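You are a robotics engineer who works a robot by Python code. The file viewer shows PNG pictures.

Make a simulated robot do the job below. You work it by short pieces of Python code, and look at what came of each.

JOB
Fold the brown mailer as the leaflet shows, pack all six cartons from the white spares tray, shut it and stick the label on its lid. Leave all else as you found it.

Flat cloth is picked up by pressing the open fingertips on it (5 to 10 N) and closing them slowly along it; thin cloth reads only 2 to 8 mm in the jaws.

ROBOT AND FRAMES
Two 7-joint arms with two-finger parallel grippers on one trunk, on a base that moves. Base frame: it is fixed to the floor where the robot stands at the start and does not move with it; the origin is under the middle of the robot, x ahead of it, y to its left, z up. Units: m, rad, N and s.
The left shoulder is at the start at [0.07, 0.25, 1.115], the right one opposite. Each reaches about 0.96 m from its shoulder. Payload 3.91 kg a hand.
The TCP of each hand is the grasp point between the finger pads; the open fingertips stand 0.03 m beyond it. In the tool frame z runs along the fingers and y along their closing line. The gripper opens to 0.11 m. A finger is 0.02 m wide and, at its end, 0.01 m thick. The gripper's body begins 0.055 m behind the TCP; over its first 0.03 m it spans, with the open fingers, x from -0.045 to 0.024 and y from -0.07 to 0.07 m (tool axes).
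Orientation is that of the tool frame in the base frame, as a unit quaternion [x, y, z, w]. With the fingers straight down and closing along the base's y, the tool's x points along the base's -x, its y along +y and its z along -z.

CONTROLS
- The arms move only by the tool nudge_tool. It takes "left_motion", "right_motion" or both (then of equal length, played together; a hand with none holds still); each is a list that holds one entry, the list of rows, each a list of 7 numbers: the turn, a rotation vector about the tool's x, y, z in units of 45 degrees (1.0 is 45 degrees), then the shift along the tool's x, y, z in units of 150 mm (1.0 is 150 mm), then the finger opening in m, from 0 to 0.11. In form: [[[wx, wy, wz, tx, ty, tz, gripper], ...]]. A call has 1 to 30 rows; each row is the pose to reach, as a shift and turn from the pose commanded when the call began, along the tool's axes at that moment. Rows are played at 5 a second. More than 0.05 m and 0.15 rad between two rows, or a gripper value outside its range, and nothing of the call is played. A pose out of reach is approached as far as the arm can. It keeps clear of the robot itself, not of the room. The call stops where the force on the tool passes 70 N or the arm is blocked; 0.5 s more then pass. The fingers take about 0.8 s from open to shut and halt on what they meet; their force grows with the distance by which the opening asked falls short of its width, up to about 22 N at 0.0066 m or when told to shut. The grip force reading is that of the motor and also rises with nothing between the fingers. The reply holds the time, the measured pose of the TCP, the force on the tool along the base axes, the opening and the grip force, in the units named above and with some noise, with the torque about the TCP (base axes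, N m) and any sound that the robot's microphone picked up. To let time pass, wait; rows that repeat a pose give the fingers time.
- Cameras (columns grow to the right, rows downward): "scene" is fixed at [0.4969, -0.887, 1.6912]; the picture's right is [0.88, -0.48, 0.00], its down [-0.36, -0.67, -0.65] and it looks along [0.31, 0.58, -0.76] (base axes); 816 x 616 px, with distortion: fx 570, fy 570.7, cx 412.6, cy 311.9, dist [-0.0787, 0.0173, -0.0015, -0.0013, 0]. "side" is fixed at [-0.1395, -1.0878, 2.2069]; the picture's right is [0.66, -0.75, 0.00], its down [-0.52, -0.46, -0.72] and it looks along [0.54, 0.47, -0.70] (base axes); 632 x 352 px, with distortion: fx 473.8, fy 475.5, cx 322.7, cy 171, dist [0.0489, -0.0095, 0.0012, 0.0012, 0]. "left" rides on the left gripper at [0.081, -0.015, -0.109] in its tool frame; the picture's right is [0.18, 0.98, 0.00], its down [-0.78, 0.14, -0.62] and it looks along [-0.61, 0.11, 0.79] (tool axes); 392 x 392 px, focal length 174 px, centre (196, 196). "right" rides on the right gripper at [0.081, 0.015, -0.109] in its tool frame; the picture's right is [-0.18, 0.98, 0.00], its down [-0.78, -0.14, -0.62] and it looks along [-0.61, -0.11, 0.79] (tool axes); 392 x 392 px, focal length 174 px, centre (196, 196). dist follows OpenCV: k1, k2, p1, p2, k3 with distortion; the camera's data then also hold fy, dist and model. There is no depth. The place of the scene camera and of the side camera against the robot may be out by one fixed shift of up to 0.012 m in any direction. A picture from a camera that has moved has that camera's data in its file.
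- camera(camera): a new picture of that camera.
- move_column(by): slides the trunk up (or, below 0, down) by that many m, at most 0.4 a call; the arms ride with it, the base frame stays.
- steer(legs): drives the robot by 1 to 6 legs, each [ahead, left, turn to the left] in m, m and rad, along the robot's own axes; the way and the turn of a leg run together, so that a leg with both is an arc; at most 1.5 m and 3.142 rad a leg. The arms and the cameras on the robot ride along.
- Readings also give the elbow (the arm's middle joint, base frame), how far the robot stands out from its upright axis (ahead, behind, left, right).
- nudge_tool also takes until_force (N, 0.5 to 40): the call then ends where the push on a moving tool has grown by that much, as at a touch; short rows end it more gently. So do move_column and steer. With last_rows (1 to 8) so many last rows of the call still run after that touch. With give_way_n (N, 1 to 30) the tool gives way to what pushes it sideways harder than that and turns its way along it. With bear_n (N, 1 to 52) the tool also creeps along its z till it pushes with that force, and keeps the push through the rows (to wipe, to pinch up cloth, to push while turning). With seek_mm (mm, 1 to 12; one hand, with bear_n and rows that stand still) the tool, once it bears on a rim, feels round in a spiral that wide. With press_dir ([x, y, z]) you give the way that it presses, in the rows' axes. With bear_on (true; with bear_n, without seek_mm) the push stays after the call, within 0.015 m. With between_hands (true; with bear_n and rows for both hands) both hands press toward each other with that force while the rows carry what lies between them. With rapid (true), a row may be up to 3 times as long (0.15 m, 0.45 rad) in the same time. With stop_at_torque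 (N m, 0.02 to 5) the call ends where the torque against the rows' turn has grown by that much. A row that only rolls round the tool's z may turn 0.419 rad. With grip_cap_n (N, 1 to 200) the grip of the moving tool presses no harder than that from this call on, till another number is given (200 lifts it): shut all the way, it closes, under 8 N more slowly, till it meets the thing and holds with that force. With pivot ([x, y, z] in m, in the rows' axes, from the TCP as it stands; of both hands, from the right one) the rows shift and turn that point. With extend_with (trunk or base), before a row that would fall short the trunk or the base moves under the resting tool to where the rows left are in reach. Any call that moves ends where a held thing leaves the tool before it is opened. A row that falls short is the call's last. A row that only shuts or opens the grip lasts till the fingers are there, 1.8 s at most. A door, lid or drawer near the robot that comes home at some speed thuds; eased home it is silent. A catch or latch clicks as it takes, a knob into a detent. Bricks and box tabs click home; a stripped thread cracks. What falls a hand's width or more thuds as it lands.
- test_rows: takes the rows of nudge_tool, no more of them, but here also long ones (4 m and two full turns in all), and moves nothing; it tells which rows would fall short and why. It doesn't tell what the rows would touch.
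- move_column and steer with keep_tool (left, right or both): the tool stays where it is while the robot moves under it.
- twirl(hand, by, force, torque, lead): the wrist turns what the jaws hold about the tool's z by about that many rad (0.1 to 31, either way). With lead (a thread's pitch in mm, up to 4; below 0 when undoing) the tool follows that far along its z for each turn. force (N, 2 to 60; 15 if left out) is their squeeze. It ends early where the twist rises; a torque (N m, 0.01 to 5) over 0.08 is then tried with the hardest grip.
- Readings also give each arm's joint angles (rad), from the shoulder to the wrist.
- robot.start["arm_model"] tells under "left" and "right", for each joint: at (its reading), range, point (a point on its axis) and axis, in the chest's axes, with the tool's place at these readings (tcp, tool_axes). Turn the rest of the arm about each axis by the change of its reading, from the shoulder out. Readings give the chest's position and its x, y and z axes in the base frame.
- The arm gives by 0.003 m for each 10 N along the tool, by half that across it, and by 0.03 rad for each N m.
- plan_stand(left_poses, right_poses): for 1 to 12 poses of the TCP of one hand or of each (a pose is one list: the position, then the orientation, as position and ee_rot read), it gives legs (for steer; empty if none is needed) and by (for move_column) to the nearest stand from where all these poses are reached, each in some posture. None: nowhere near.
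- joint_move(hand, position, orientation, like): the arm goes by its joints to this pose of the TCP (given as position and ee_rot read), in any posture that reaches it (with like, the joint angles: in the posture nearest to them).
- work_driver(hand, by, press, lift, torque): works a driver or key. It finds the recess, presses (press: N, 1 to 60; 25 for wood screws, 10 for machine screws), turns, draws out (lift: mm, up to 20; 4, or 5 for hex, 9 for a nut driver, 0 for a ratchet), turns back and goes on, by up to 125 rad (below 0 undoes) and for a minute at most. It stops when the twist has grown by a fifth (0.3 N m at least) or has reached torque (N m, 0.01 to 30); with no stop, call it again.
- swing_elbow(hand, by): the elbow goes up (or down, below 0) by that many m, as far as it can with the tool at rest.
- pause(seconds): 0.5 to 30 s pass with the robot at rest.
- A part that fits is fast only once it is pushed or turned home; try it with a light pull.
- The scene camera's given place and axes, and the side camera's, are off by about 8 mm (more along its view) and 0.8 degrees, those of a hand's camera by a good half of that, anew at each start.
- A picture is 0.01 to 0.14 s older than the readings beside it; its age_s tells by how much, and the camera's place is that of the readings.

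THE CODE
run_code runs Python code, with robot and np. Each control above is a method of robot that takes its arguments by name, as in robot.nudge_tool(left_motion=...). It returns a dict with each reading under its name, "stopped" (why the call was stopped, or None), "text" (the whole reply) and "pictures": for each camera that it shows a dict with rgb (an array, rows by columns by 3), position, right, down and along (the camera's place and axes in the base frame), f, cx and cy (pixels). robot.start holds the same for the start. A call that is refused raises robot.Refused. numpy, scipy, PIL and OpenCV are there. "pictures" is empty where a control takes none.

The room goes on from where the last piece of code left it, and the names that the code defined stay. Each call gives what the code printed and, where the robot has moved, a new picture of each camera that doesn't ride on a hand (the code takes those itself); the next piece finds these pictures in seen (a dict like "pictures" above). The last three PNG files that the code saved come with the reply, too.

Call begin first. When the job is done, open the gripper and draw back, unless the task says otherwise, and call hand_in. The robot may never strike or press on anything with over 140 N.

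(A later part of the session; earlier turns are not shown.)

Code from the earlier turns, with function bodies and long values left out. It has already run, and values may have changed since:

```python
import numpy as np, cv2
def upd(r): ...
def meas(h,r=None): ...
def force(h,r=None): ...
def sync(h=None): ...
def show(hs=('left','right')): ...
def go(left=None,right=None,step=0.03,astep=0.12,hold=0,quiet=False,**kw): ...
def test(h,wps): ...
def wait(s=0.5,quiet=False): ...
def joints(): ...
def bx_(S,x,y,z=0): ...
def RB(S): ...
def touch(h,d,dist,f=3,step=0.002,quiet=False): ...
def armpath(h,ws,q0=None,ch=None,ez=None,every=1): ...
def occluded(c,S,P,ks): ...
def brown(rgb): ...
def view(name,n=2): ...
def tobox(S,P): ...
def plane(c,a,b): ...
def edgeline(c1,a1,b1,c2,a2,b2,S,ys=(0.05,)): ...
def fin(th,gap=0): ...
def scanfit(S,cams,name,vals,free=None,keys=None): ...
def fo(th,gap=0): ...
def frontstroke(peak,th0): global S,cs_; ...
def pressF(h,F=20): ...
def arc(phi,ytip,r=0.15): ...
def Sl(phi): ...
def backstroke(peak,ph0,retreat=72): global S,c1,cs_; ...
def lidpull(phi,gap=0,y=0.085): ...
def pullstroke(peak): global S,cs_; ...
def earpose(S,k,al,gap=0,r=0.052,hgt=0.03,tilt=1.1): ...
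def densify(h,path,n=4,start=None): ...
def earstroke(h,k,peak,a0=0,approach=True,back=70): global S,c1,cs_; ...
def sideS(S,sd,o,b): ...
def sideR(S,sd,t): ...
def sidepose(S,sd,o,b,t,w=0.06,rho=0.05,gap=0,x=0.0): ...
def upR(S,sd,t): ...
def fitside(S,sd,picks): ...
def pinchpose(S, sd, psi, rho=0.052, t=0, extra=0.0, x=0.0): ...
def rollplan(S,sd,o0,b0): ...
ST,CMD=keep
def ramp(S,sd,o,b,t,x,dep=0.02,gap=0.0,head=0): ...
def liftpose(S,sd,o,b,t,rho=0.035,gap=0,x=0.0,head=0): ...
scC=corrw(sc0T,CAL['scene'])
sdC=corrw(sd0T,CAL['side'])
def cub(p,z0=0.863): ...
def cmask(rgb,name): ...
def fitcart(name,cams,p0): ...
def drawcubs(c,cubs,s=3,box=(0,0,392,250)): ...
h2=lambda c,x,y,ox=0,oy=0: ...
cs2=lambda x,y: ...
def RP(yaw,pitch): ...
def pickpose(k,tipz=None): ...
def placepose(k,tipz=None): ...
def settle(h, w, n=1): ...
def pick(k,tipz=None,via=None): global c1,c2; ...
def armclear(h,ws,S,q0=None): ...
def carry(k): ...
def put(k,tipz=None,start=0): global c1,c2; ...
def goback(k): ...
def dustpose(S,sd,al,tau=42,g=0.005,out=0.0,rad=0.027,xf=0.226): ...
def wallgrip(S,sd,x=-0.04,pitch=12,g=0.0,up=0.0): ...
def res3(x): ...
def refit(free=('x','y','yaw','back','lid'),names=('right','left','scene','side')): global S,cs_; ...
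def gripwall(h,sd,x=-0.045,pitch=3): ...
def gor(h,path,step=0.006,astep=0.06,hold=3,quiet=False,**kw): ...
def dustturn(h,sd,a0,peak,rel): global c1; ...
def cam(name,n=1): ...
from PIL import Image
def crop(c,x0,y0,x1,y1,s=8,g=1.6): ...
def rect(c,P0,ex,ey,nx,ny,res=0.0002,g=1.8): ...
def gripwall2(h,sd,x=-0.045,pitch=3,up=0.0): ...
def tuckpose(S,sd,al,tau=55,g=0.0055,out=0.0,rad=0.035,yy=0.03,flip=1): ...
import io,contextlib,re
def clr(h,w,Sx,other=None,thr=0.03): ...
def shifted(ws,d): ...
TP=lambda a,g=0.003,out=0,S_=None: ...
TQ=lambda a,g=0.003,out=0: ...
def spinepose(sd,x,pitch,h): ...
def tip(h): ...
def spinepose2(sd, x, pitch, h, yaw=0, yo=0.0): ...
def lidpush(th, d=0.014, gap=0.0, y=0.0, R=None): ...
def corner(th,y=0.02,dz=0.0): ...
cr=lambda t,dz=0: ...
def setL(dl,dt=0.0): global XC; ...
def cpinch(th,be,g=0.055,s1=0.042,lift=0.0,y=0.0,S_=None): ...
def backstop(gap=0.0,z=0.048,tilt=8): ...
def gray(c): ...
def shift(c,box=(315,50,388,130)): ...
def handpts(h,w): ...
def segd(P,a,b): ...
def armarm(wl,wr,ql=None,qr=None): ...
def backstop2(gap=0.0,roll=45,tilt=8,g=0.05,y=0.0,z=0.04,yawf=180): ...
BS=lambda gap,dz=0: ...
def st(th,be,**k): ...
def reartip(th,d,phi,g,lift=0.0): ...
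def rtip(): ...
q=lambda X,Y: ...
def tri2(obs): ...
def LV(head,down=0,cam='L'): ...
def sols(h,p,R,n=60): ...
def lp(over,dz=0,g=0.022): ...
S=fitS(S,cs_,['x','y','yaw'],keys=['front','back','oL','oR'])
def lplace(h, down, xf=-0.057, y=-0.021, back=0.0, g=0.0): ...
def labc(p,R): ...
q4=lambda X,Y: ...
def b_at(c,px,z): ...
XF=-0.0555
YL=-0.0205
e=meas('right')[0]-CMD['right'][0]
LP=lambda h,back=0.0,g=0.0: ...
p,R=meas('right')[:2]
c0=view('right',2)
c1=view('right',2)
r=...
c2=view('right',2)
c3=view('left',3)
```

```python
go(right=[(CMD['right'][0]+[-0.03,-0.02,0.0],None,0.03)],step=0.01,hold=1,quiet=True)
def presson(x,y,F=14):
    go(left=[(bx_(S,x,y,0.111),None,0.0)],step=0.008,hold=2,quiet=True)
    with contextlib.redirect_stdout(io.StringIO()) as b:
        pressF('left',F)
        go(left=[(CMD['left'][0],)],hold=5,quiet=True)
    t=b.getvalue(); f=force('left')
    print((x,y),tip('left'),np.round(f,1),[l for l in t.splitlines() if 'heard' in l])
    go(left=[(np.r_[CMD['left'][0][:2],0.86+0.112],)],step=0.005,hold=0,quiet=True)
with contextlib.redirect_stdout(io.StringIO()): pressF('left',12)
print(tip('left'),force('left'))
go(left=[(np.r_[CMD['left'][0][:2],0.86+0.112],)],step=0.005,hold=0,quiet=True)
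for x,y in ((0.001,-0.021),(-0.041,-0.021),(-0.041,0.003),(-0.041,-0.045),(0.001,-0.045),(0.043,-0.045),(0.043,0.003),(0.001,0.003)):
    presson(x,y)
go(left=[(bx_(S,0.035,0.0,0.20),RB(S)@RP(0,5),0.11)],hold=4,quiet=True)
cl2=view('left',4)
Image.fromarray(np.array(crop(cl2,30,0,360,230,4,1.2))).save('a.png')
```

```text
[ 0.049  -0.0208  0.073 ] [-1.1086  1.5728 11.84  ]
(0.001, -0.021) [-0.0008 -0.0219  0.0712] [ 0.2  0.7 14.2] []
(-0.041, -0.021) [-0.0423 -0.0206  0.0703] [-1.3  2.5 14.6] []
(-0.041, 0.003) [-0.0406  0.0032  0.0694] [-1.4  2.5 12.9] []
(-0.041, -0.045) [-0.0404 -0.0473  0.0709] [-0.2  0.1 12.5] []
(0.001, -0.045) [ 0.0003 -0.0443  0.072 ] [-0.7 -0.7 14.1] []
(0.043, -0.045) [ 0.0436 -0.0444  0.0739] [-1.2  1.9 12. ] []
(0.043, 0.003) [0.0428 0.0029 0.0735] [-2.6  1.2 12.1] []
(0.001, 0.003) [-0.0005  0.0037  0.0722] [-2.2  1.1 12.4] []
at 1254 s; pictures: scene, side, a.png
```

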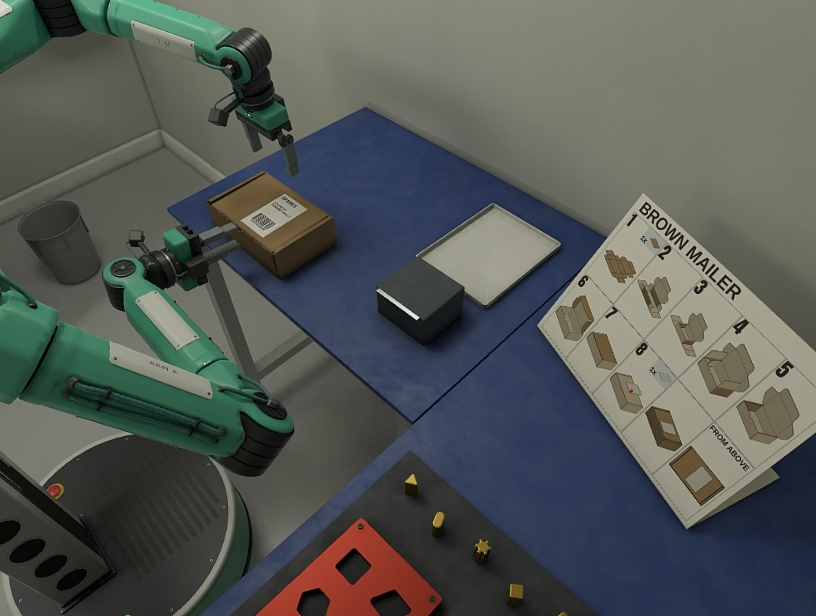

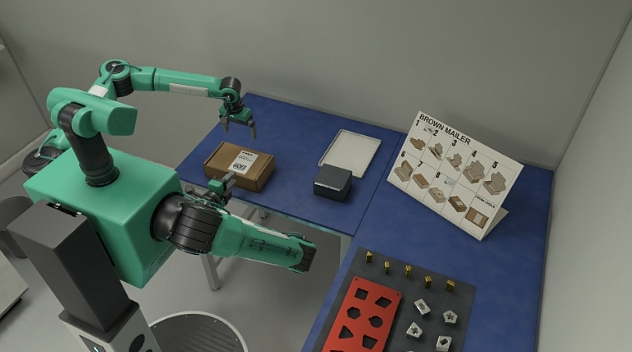

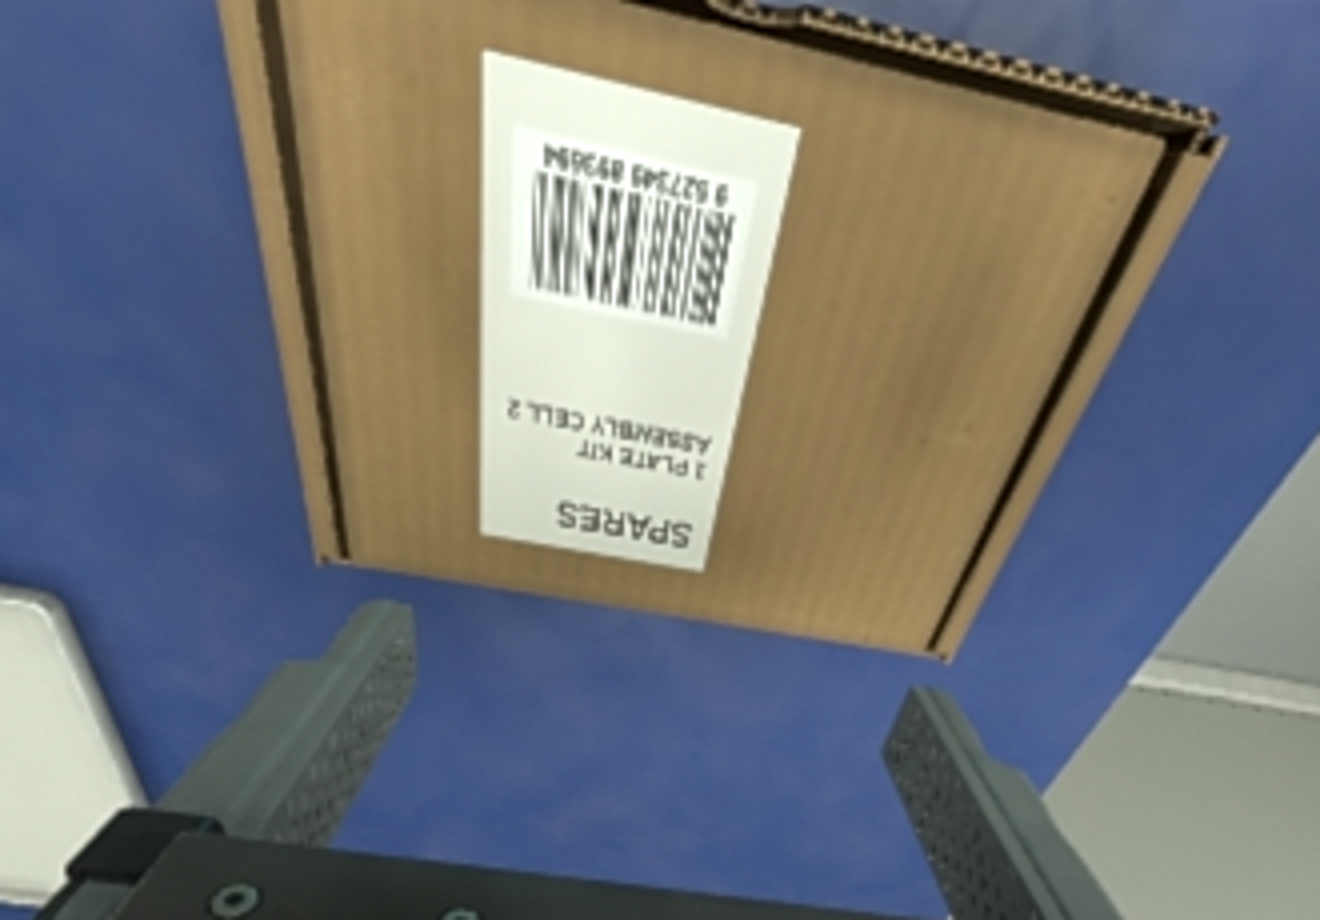

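```python
go(left=[(bx_(S,-0.01,0.034,0.125),RB(S)@RP(0,0),0.0)],hold=4,quiet=True)
go(left=[(bx_(S,-0.01,0.034,0.111),)],step=0.006,hold=2,quiet=True)
touch('left',[0,0,-1],0.02,1.5,0.0015,quiet=True)
go(left=[(CMD['left'][0]+[0,0,-0.0012],)],step=0.001,hold=3); print(tip('left'))
ca=view('left',3); ra=view('right',3)
for i in range(6):
    go(left=[(CMD['left'][0]-RB(S)[:,1]*0.002,)],step=0.001,hold=2,quiet=True); f=force('left'); print(tip('left'),np.round(f,1))
    if abs(f[1])>3: break
cb=view('left',3); rb=view('right',3)
go(left=[(CMD['left'][0]+[0,0.001,0.012],)],step=0.003,hold=1,quiet=True)
go(left=[(bx_(S,0.035,0.0,0.20),RB(S)@RP(0,5),0.11)],hold=4,quiet=True)
cl3=view('left',4)
Image.fromarray(np.vstack([np.hstack([np.array(crop(c,70,40,320,220,3,1.1)) for c in (ca,cb)]),np.hstack([np.array(crop(c,90,0,340,180,3,1.1)) for c in (cl2,cl3)])])).save('a.png')
```

```text
STOPPED stopped in row 9 (left hand): the force on the tool changed by as much as was asked; the commanded pose now lies on the row's line, as far along as th
l p [ 0.6474 -0.0954  0.9622] err mm [ 0.3 -0.1  1.1] deg 0.1 F [-2.   0.2  3.8] w 0.0002 gf 17.4
[-0.0091  0.0329  0.0722]
[-0.0076  0.0328  0.0721] [-0.6  2.3  5. ]
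[-0.0073  0.0304  0.072 ] [-0.   1.7  3.1]
[-0.0081  0.0286  0.0713] [0.2 2.6 5.3]
[-0.0081  0.0256  0.071 ] [0.  2.9 5.2]
[-0.0076  0.0248  0.07  ] [-0.7  2.5  5.3]
[-0.0073  0.0224  0.0713] [-0.5  2.9  5.6]
at 1269 s; pictures: scene, side, a.png
```

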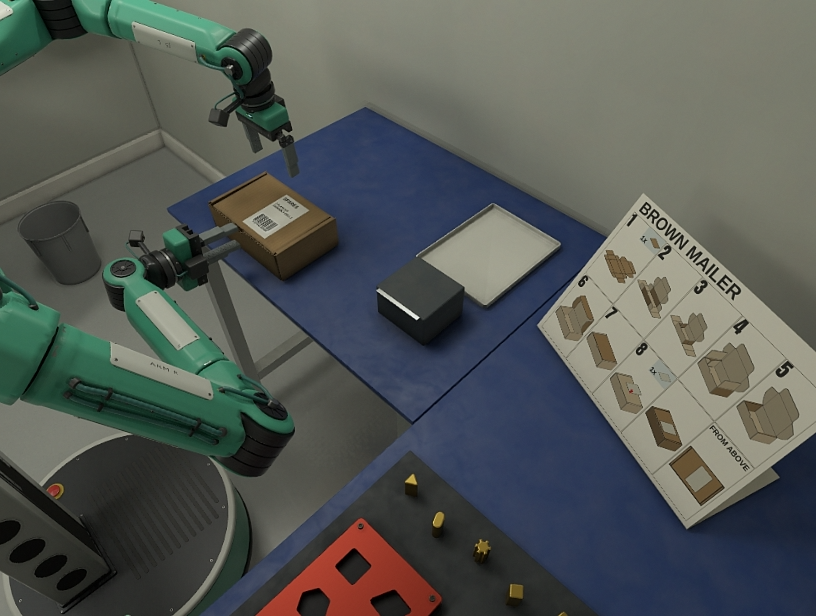

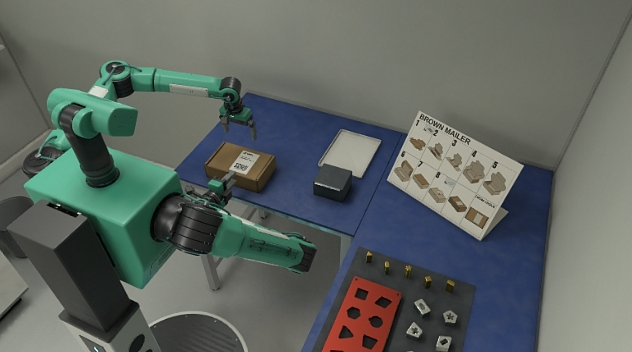

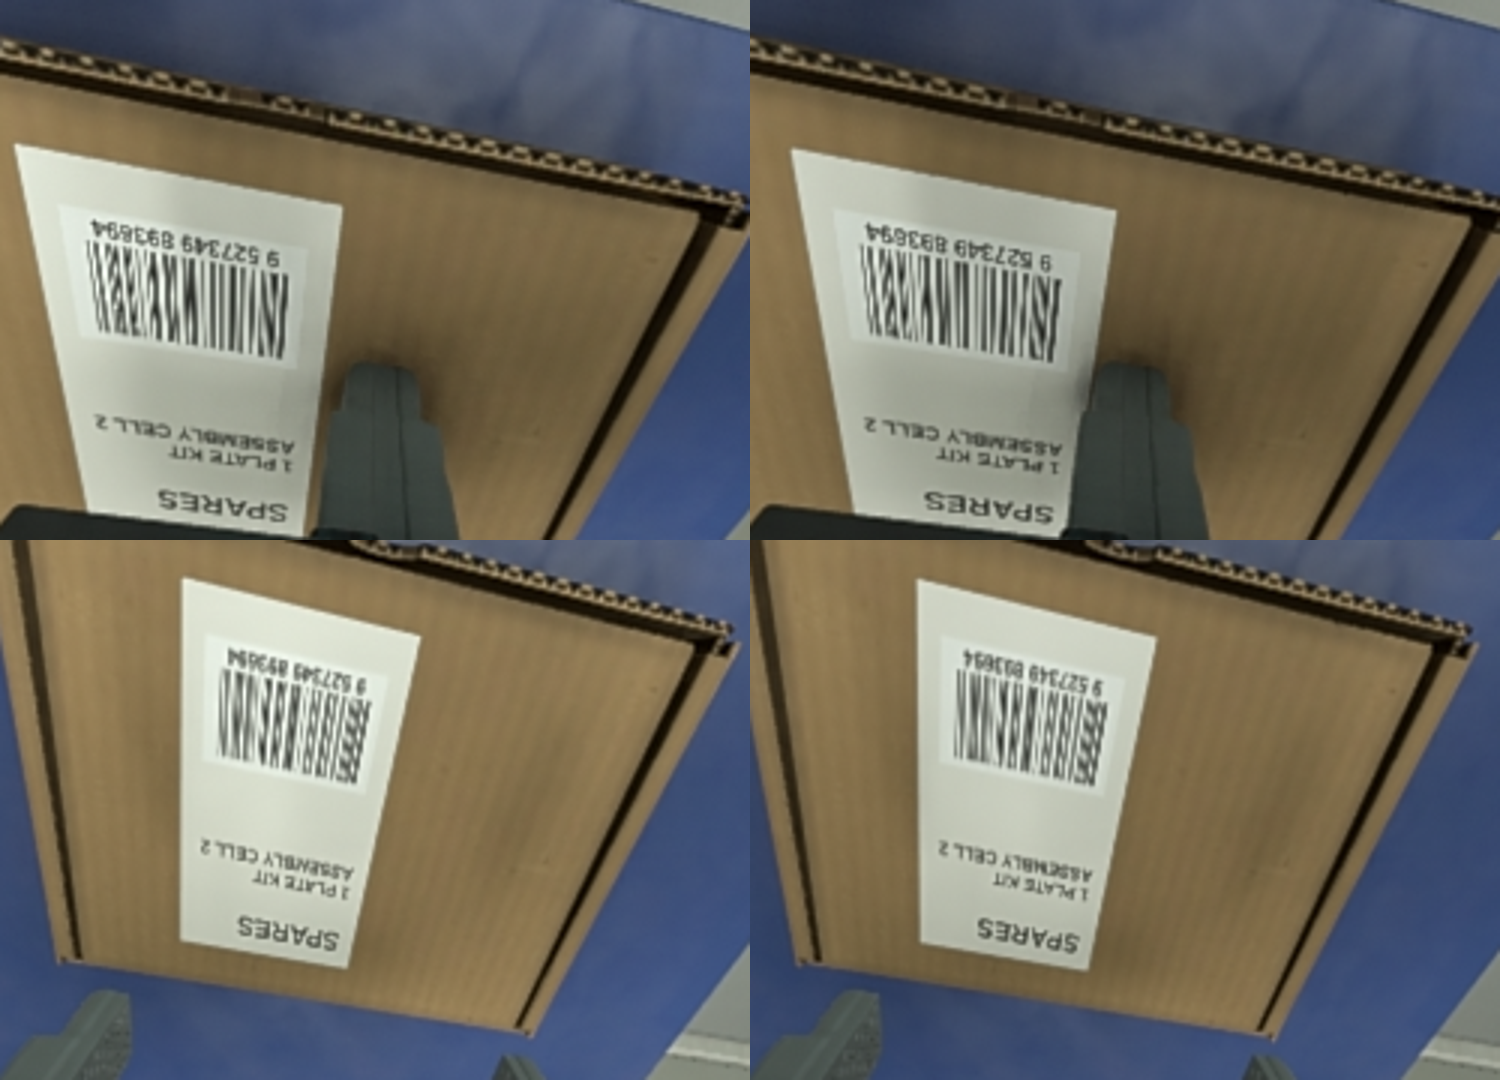

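```python
q3=lambda X,Y:(90+(X-750+0.5)/3-0.5,(Y-540+0.5)/3-0.5)
for nm,px,z in (('L wall front outer',(1479,645),0.935),('L wall rear outer',(1273,1040),0.935),('R wall rear outer',(797,963),0.935),('lab FL',(1157,637),0.93),('lab FR',(918,578),0.93),('lab RR',(920,942),0.933),('lab RL',(1088,970),0.933)):
    print(nm,b_at(cl3,q3(*px),z))
S['y']=-0.1335; S['x']=0.6565
go(right=[(CMD['right'][0]+[-0.02,-0.1,0.03],None,0.06)],step=0.015,hold=0,quiet=True)
for sd in 'LR':
    w=spinepose(sd,0.0,0,0.11); print(tuple(map(float,armarm(w,CMD['right']))))
    go(left=[(w[0]+[0,0,0.02],w[1],0.0)],hold=3,quiet=True)
    go(left=[spinepose(sd,0.0,0,0.086)],step=0.008,hold=2,quiet=True)
    pressF('left',12); print(sd,tip('left'))
    go(left=[(CMD['left'][0]+[0,0,0.012],)],step=0.004,hold=1,quiet=True)
    go(left=[(CMD['left'][0]+[0,0,0.04],)],hold=1,quiet=True)
```

```text
L wall front outer [-0.0738  0.1079  0.075 ]
L wall rear outer [0.074  0.1073 0.075 ]
R wall rear outer [ 0.0753 -0.1214  0.075 ]
lab FL [-0.0574  0.0078  0.07  ]
lab FR [-0.0569 -0.0676  0.07  ]
lab RR [ 0.0563 -0.0671  0.073 ]
lab RL [0.0555 0.0087 0.073 ]
(0.264, 0.276, 0.183)
  STOPPED stopped in row 7 (left hand): the force on the tool changed by as much as was asked; the commanded pose now lies on the row's line, as far along as th
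l p [ 0.6541 -0.0196  0.9635] err mm [-0.1 -0.5  5.9] deg 0.2 F [-2.   0.2 12.5] w 0.0003 gf 17.4
L [0.0009 0.1139 0.0735]
(0.156, 0.201, 0.079)
  STOPPED stopped in row 8 (left hand): the force on the tool changed by as much as was asked; the commanded pose now lies on the row's line, as far along as th
l p [ 0.6599 -0.2458  0.9639] err mm [0.  0.  5.5] deg 0.3 F [ 0.1  0.6 12.7] w 0.0003 gf 17.5
R [ 0.     -0.1123  0.0739]
at 1291 s; pictures: scene, side
```

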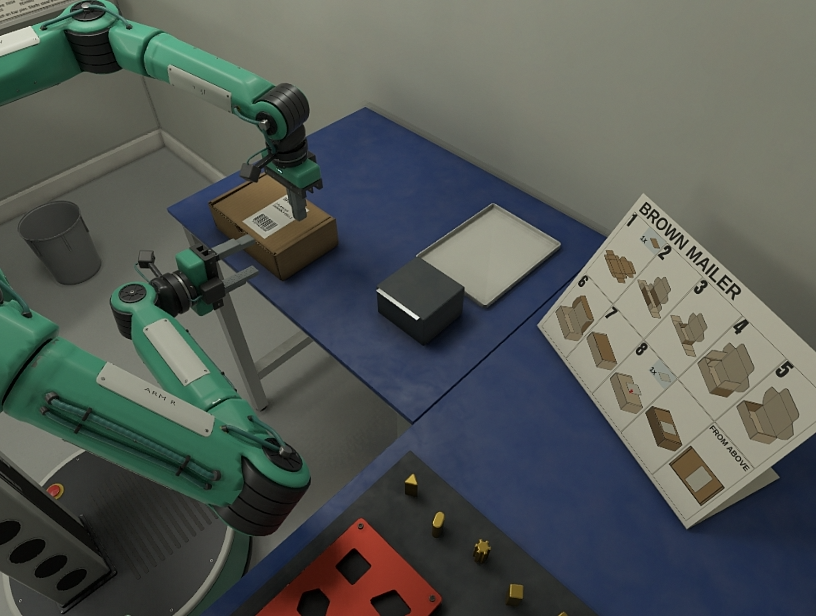

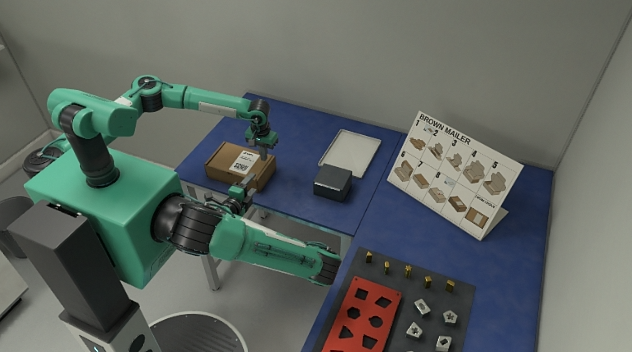

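```python
wl=[(bx_(S,-0.02,-0.05,0.22),RB(S)@RP(0,5),0.08),(np.array([0.56,0.15,1.14]),RB(S)@RP(0,10),0.1)]
go(left=wl,hold=2)
wr=[(np.array([0.55,-0.36,1.06]),LV(8,12),0.1),(np.array([0.56,-0.42,1.12]),LV(8,12),0.1)]
armpath('right',wr); print(test('right',wr))
go(right=wr[:1],hold=2); joints()
e0=view('scene',4); l0=view('left',3)
wait(25,True)
e1=view('scene',4); s1=view('side',4); l1=view('left',3)
Image.fromarray(np.vstack([np.hstack([scC['rgb'],e1['rgb']]).astype(np.uint8),np.array(Image.fromarray(np.hstack([sdC['rgb'],s1['rgb']]).astype(np.uint8)).resize((1632,454)))])).save('a.png')
Image.fromarray(np.hstack([np.array(crop(c,195,160,350,290,5,1.2)) for c in (e0,e1)])).save('b.png')
```

```text
l p [0.5582 0.1471 1.1402] err mm [-1.8 -2.9  0.2] deg 0.2 F [-0.1  0.  -0.2] w 0.1002 gf 0.0
0 [ 0.85  1.15 -1.36  2.47  2.81  1.16 -0.03] elb [ 0.25 -0.74  1.13]  [4, 5]
1 [ 0.97  1.37 -1.27  2.5   3.04  0.97 -0.05] elb [ 0.2  -0.77  1.2 ]  [4, 5]
right hand would fall short: row 2 (row 2: joint 3, 4, 5 at its end (1 is at the shoulder); short by 0.015 m and 0.0 rad; another posture of the arm reaches the last pose; with extend_with the robot looks for a place from which the rows are in reach)
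r p [ 0.552  -0.3619  1.0597] err mm [ 2.  -1.9 -0.3] deg 0.8 F [ 0.2  0.  -0.1] w 0.1000 gf 0.1
l q [1.951, 1.063, -1.784, 2.126, -1.511, 1.494, -2.054] elbow [0.323 0.458 1.32 ]
r q [0.843, 1.155, -1.349, 2.48, 2.827, 1.148, -0.038] elbow [ 0.247 -0.738  1.132]
chest [ 0.05  -0.129  1.247] base [ 0.049 -0.13 ] head -0.3
at 1323 s; pictures: scene, side, a.png, b.png
```

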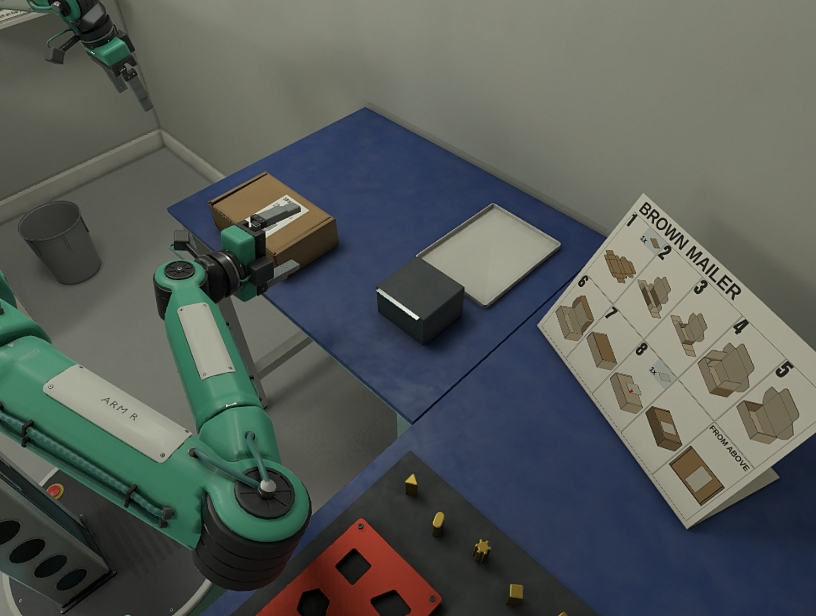

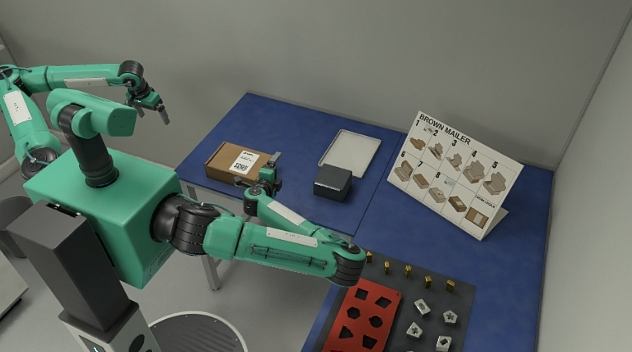

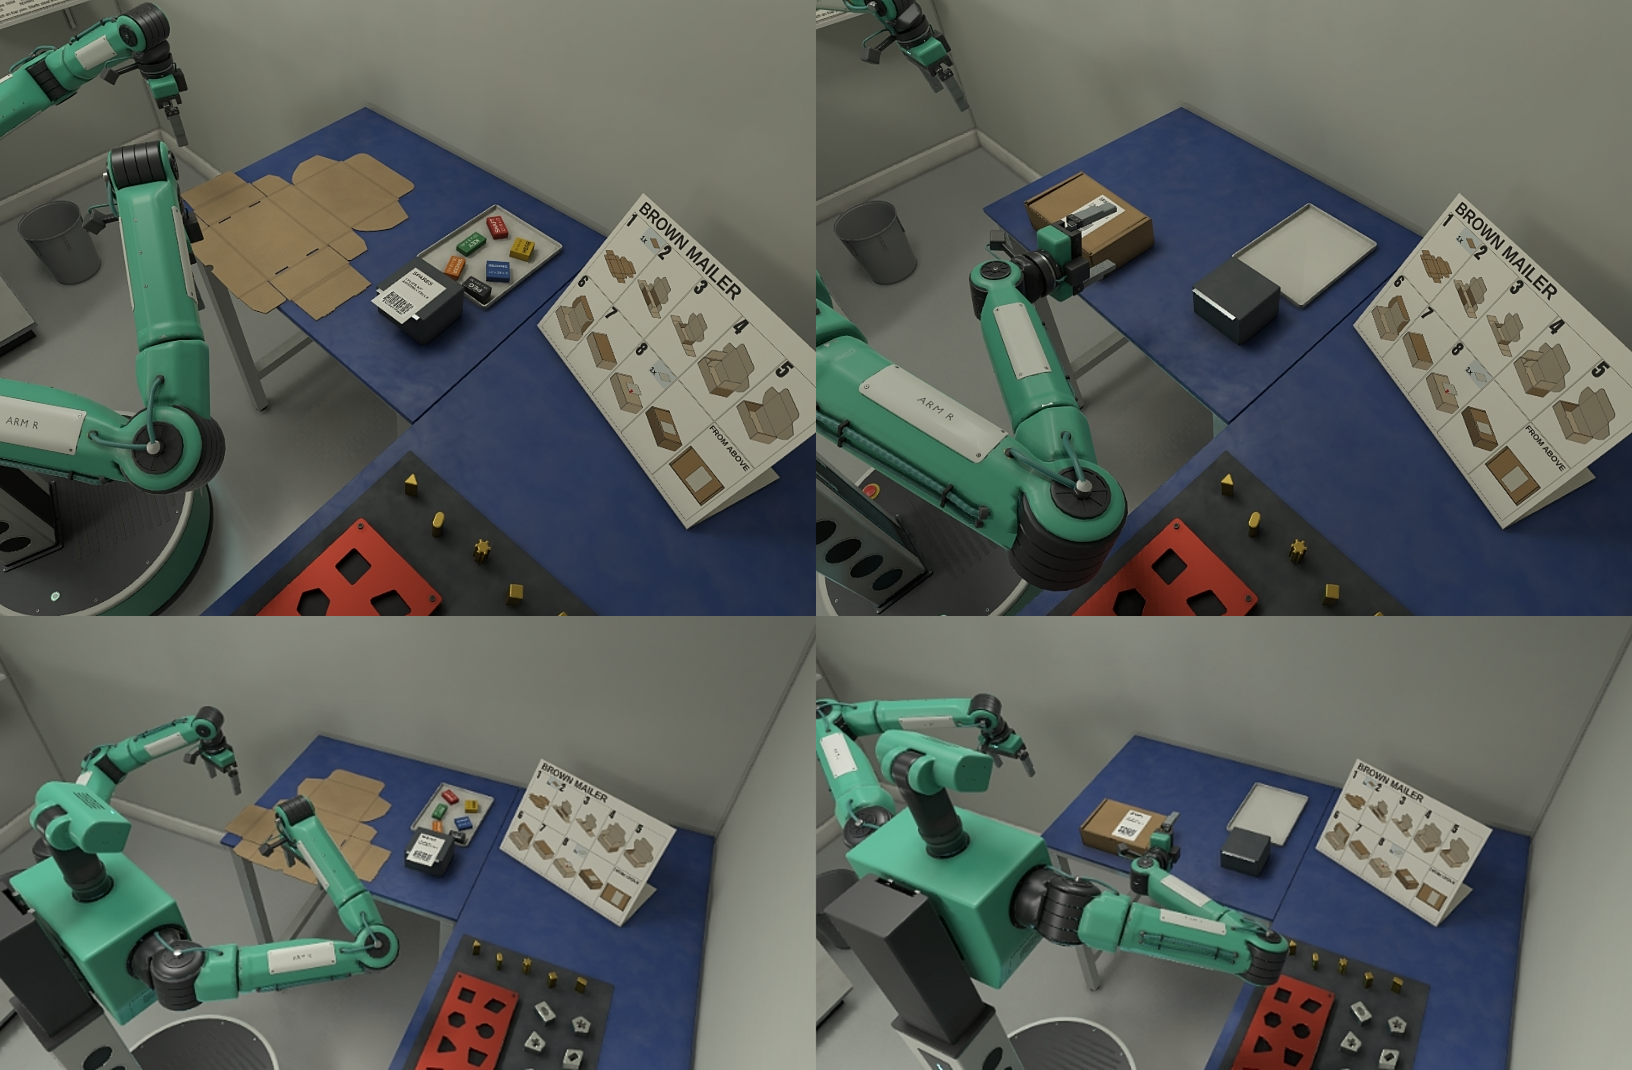

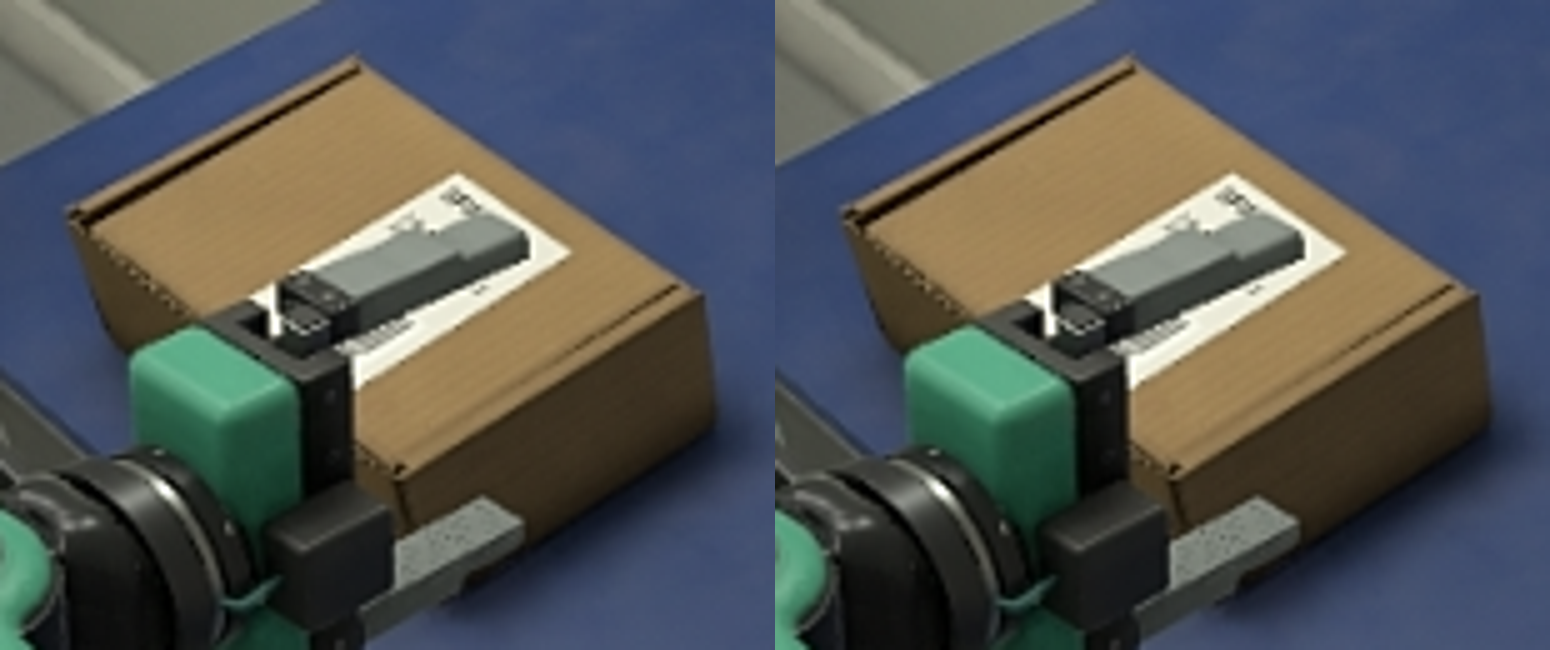

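```python
upd(robot.move_column(by=0.13)); sync(); show()
e2=view('scene',4)
Image.fromarray(np.hstack([np.array(crop(e2,190,150,360,295,5,1.2)),np.array(crop(view('side',4),195,130,285,202,10,1.2).resize((906,725)))])).save('a.png')
```

```text
l p [0.559  0.1466 1.2692] err mm [0. 0. 0.] deg 0.0 F [-0.3  0.5  0.4] w 0.1002 gf 0.1
r p [ 0.5513 -0.362   1.1878] err mm [0. 0. 0.] deg 0.0 F [-0.3 -0.  -0.5] w 0.1000 gf 0.1
at 1325 s; pictures: scene, side, a.png
```

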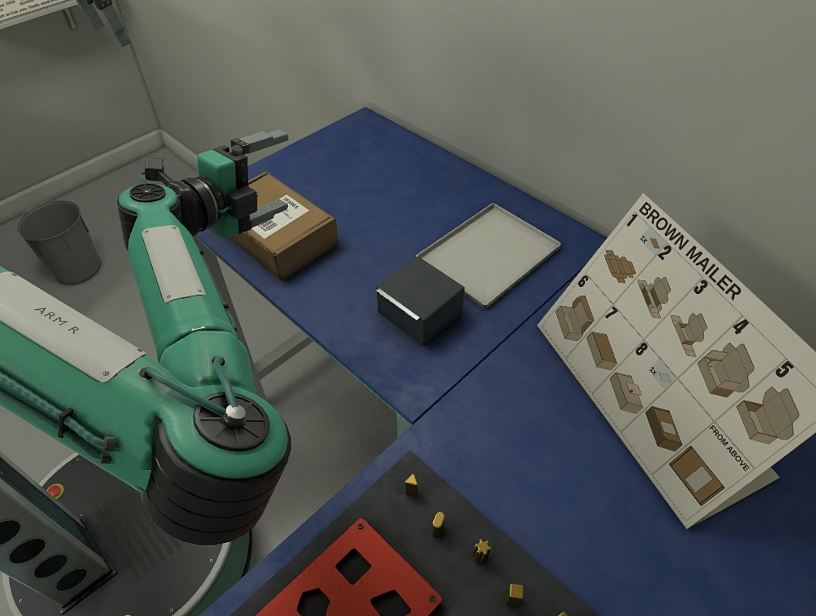

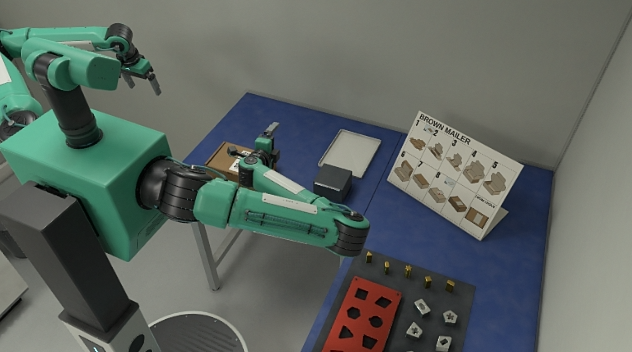

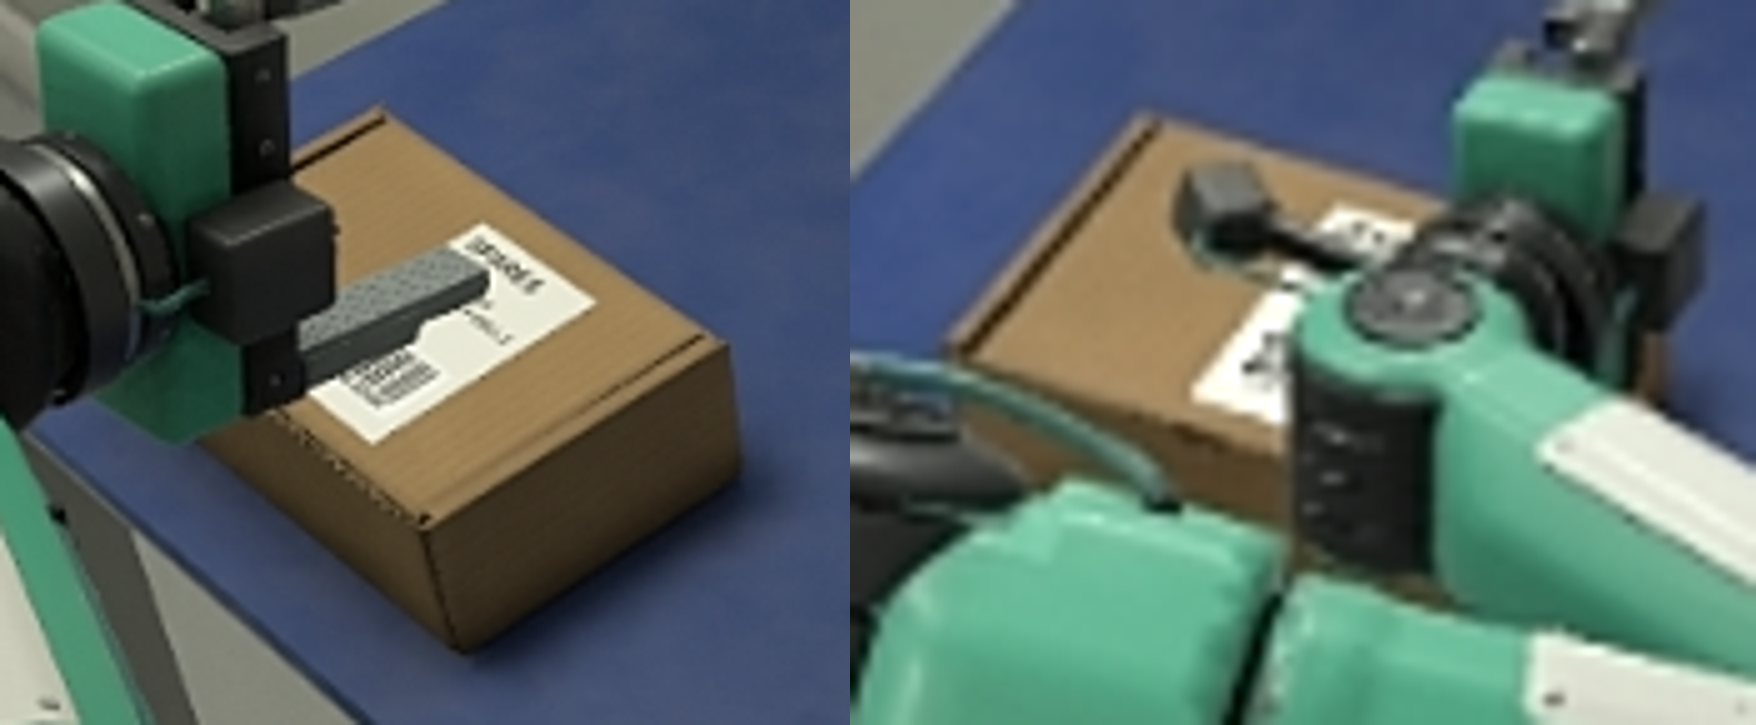

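Request:
hand_in()

```text
Handed in.
```

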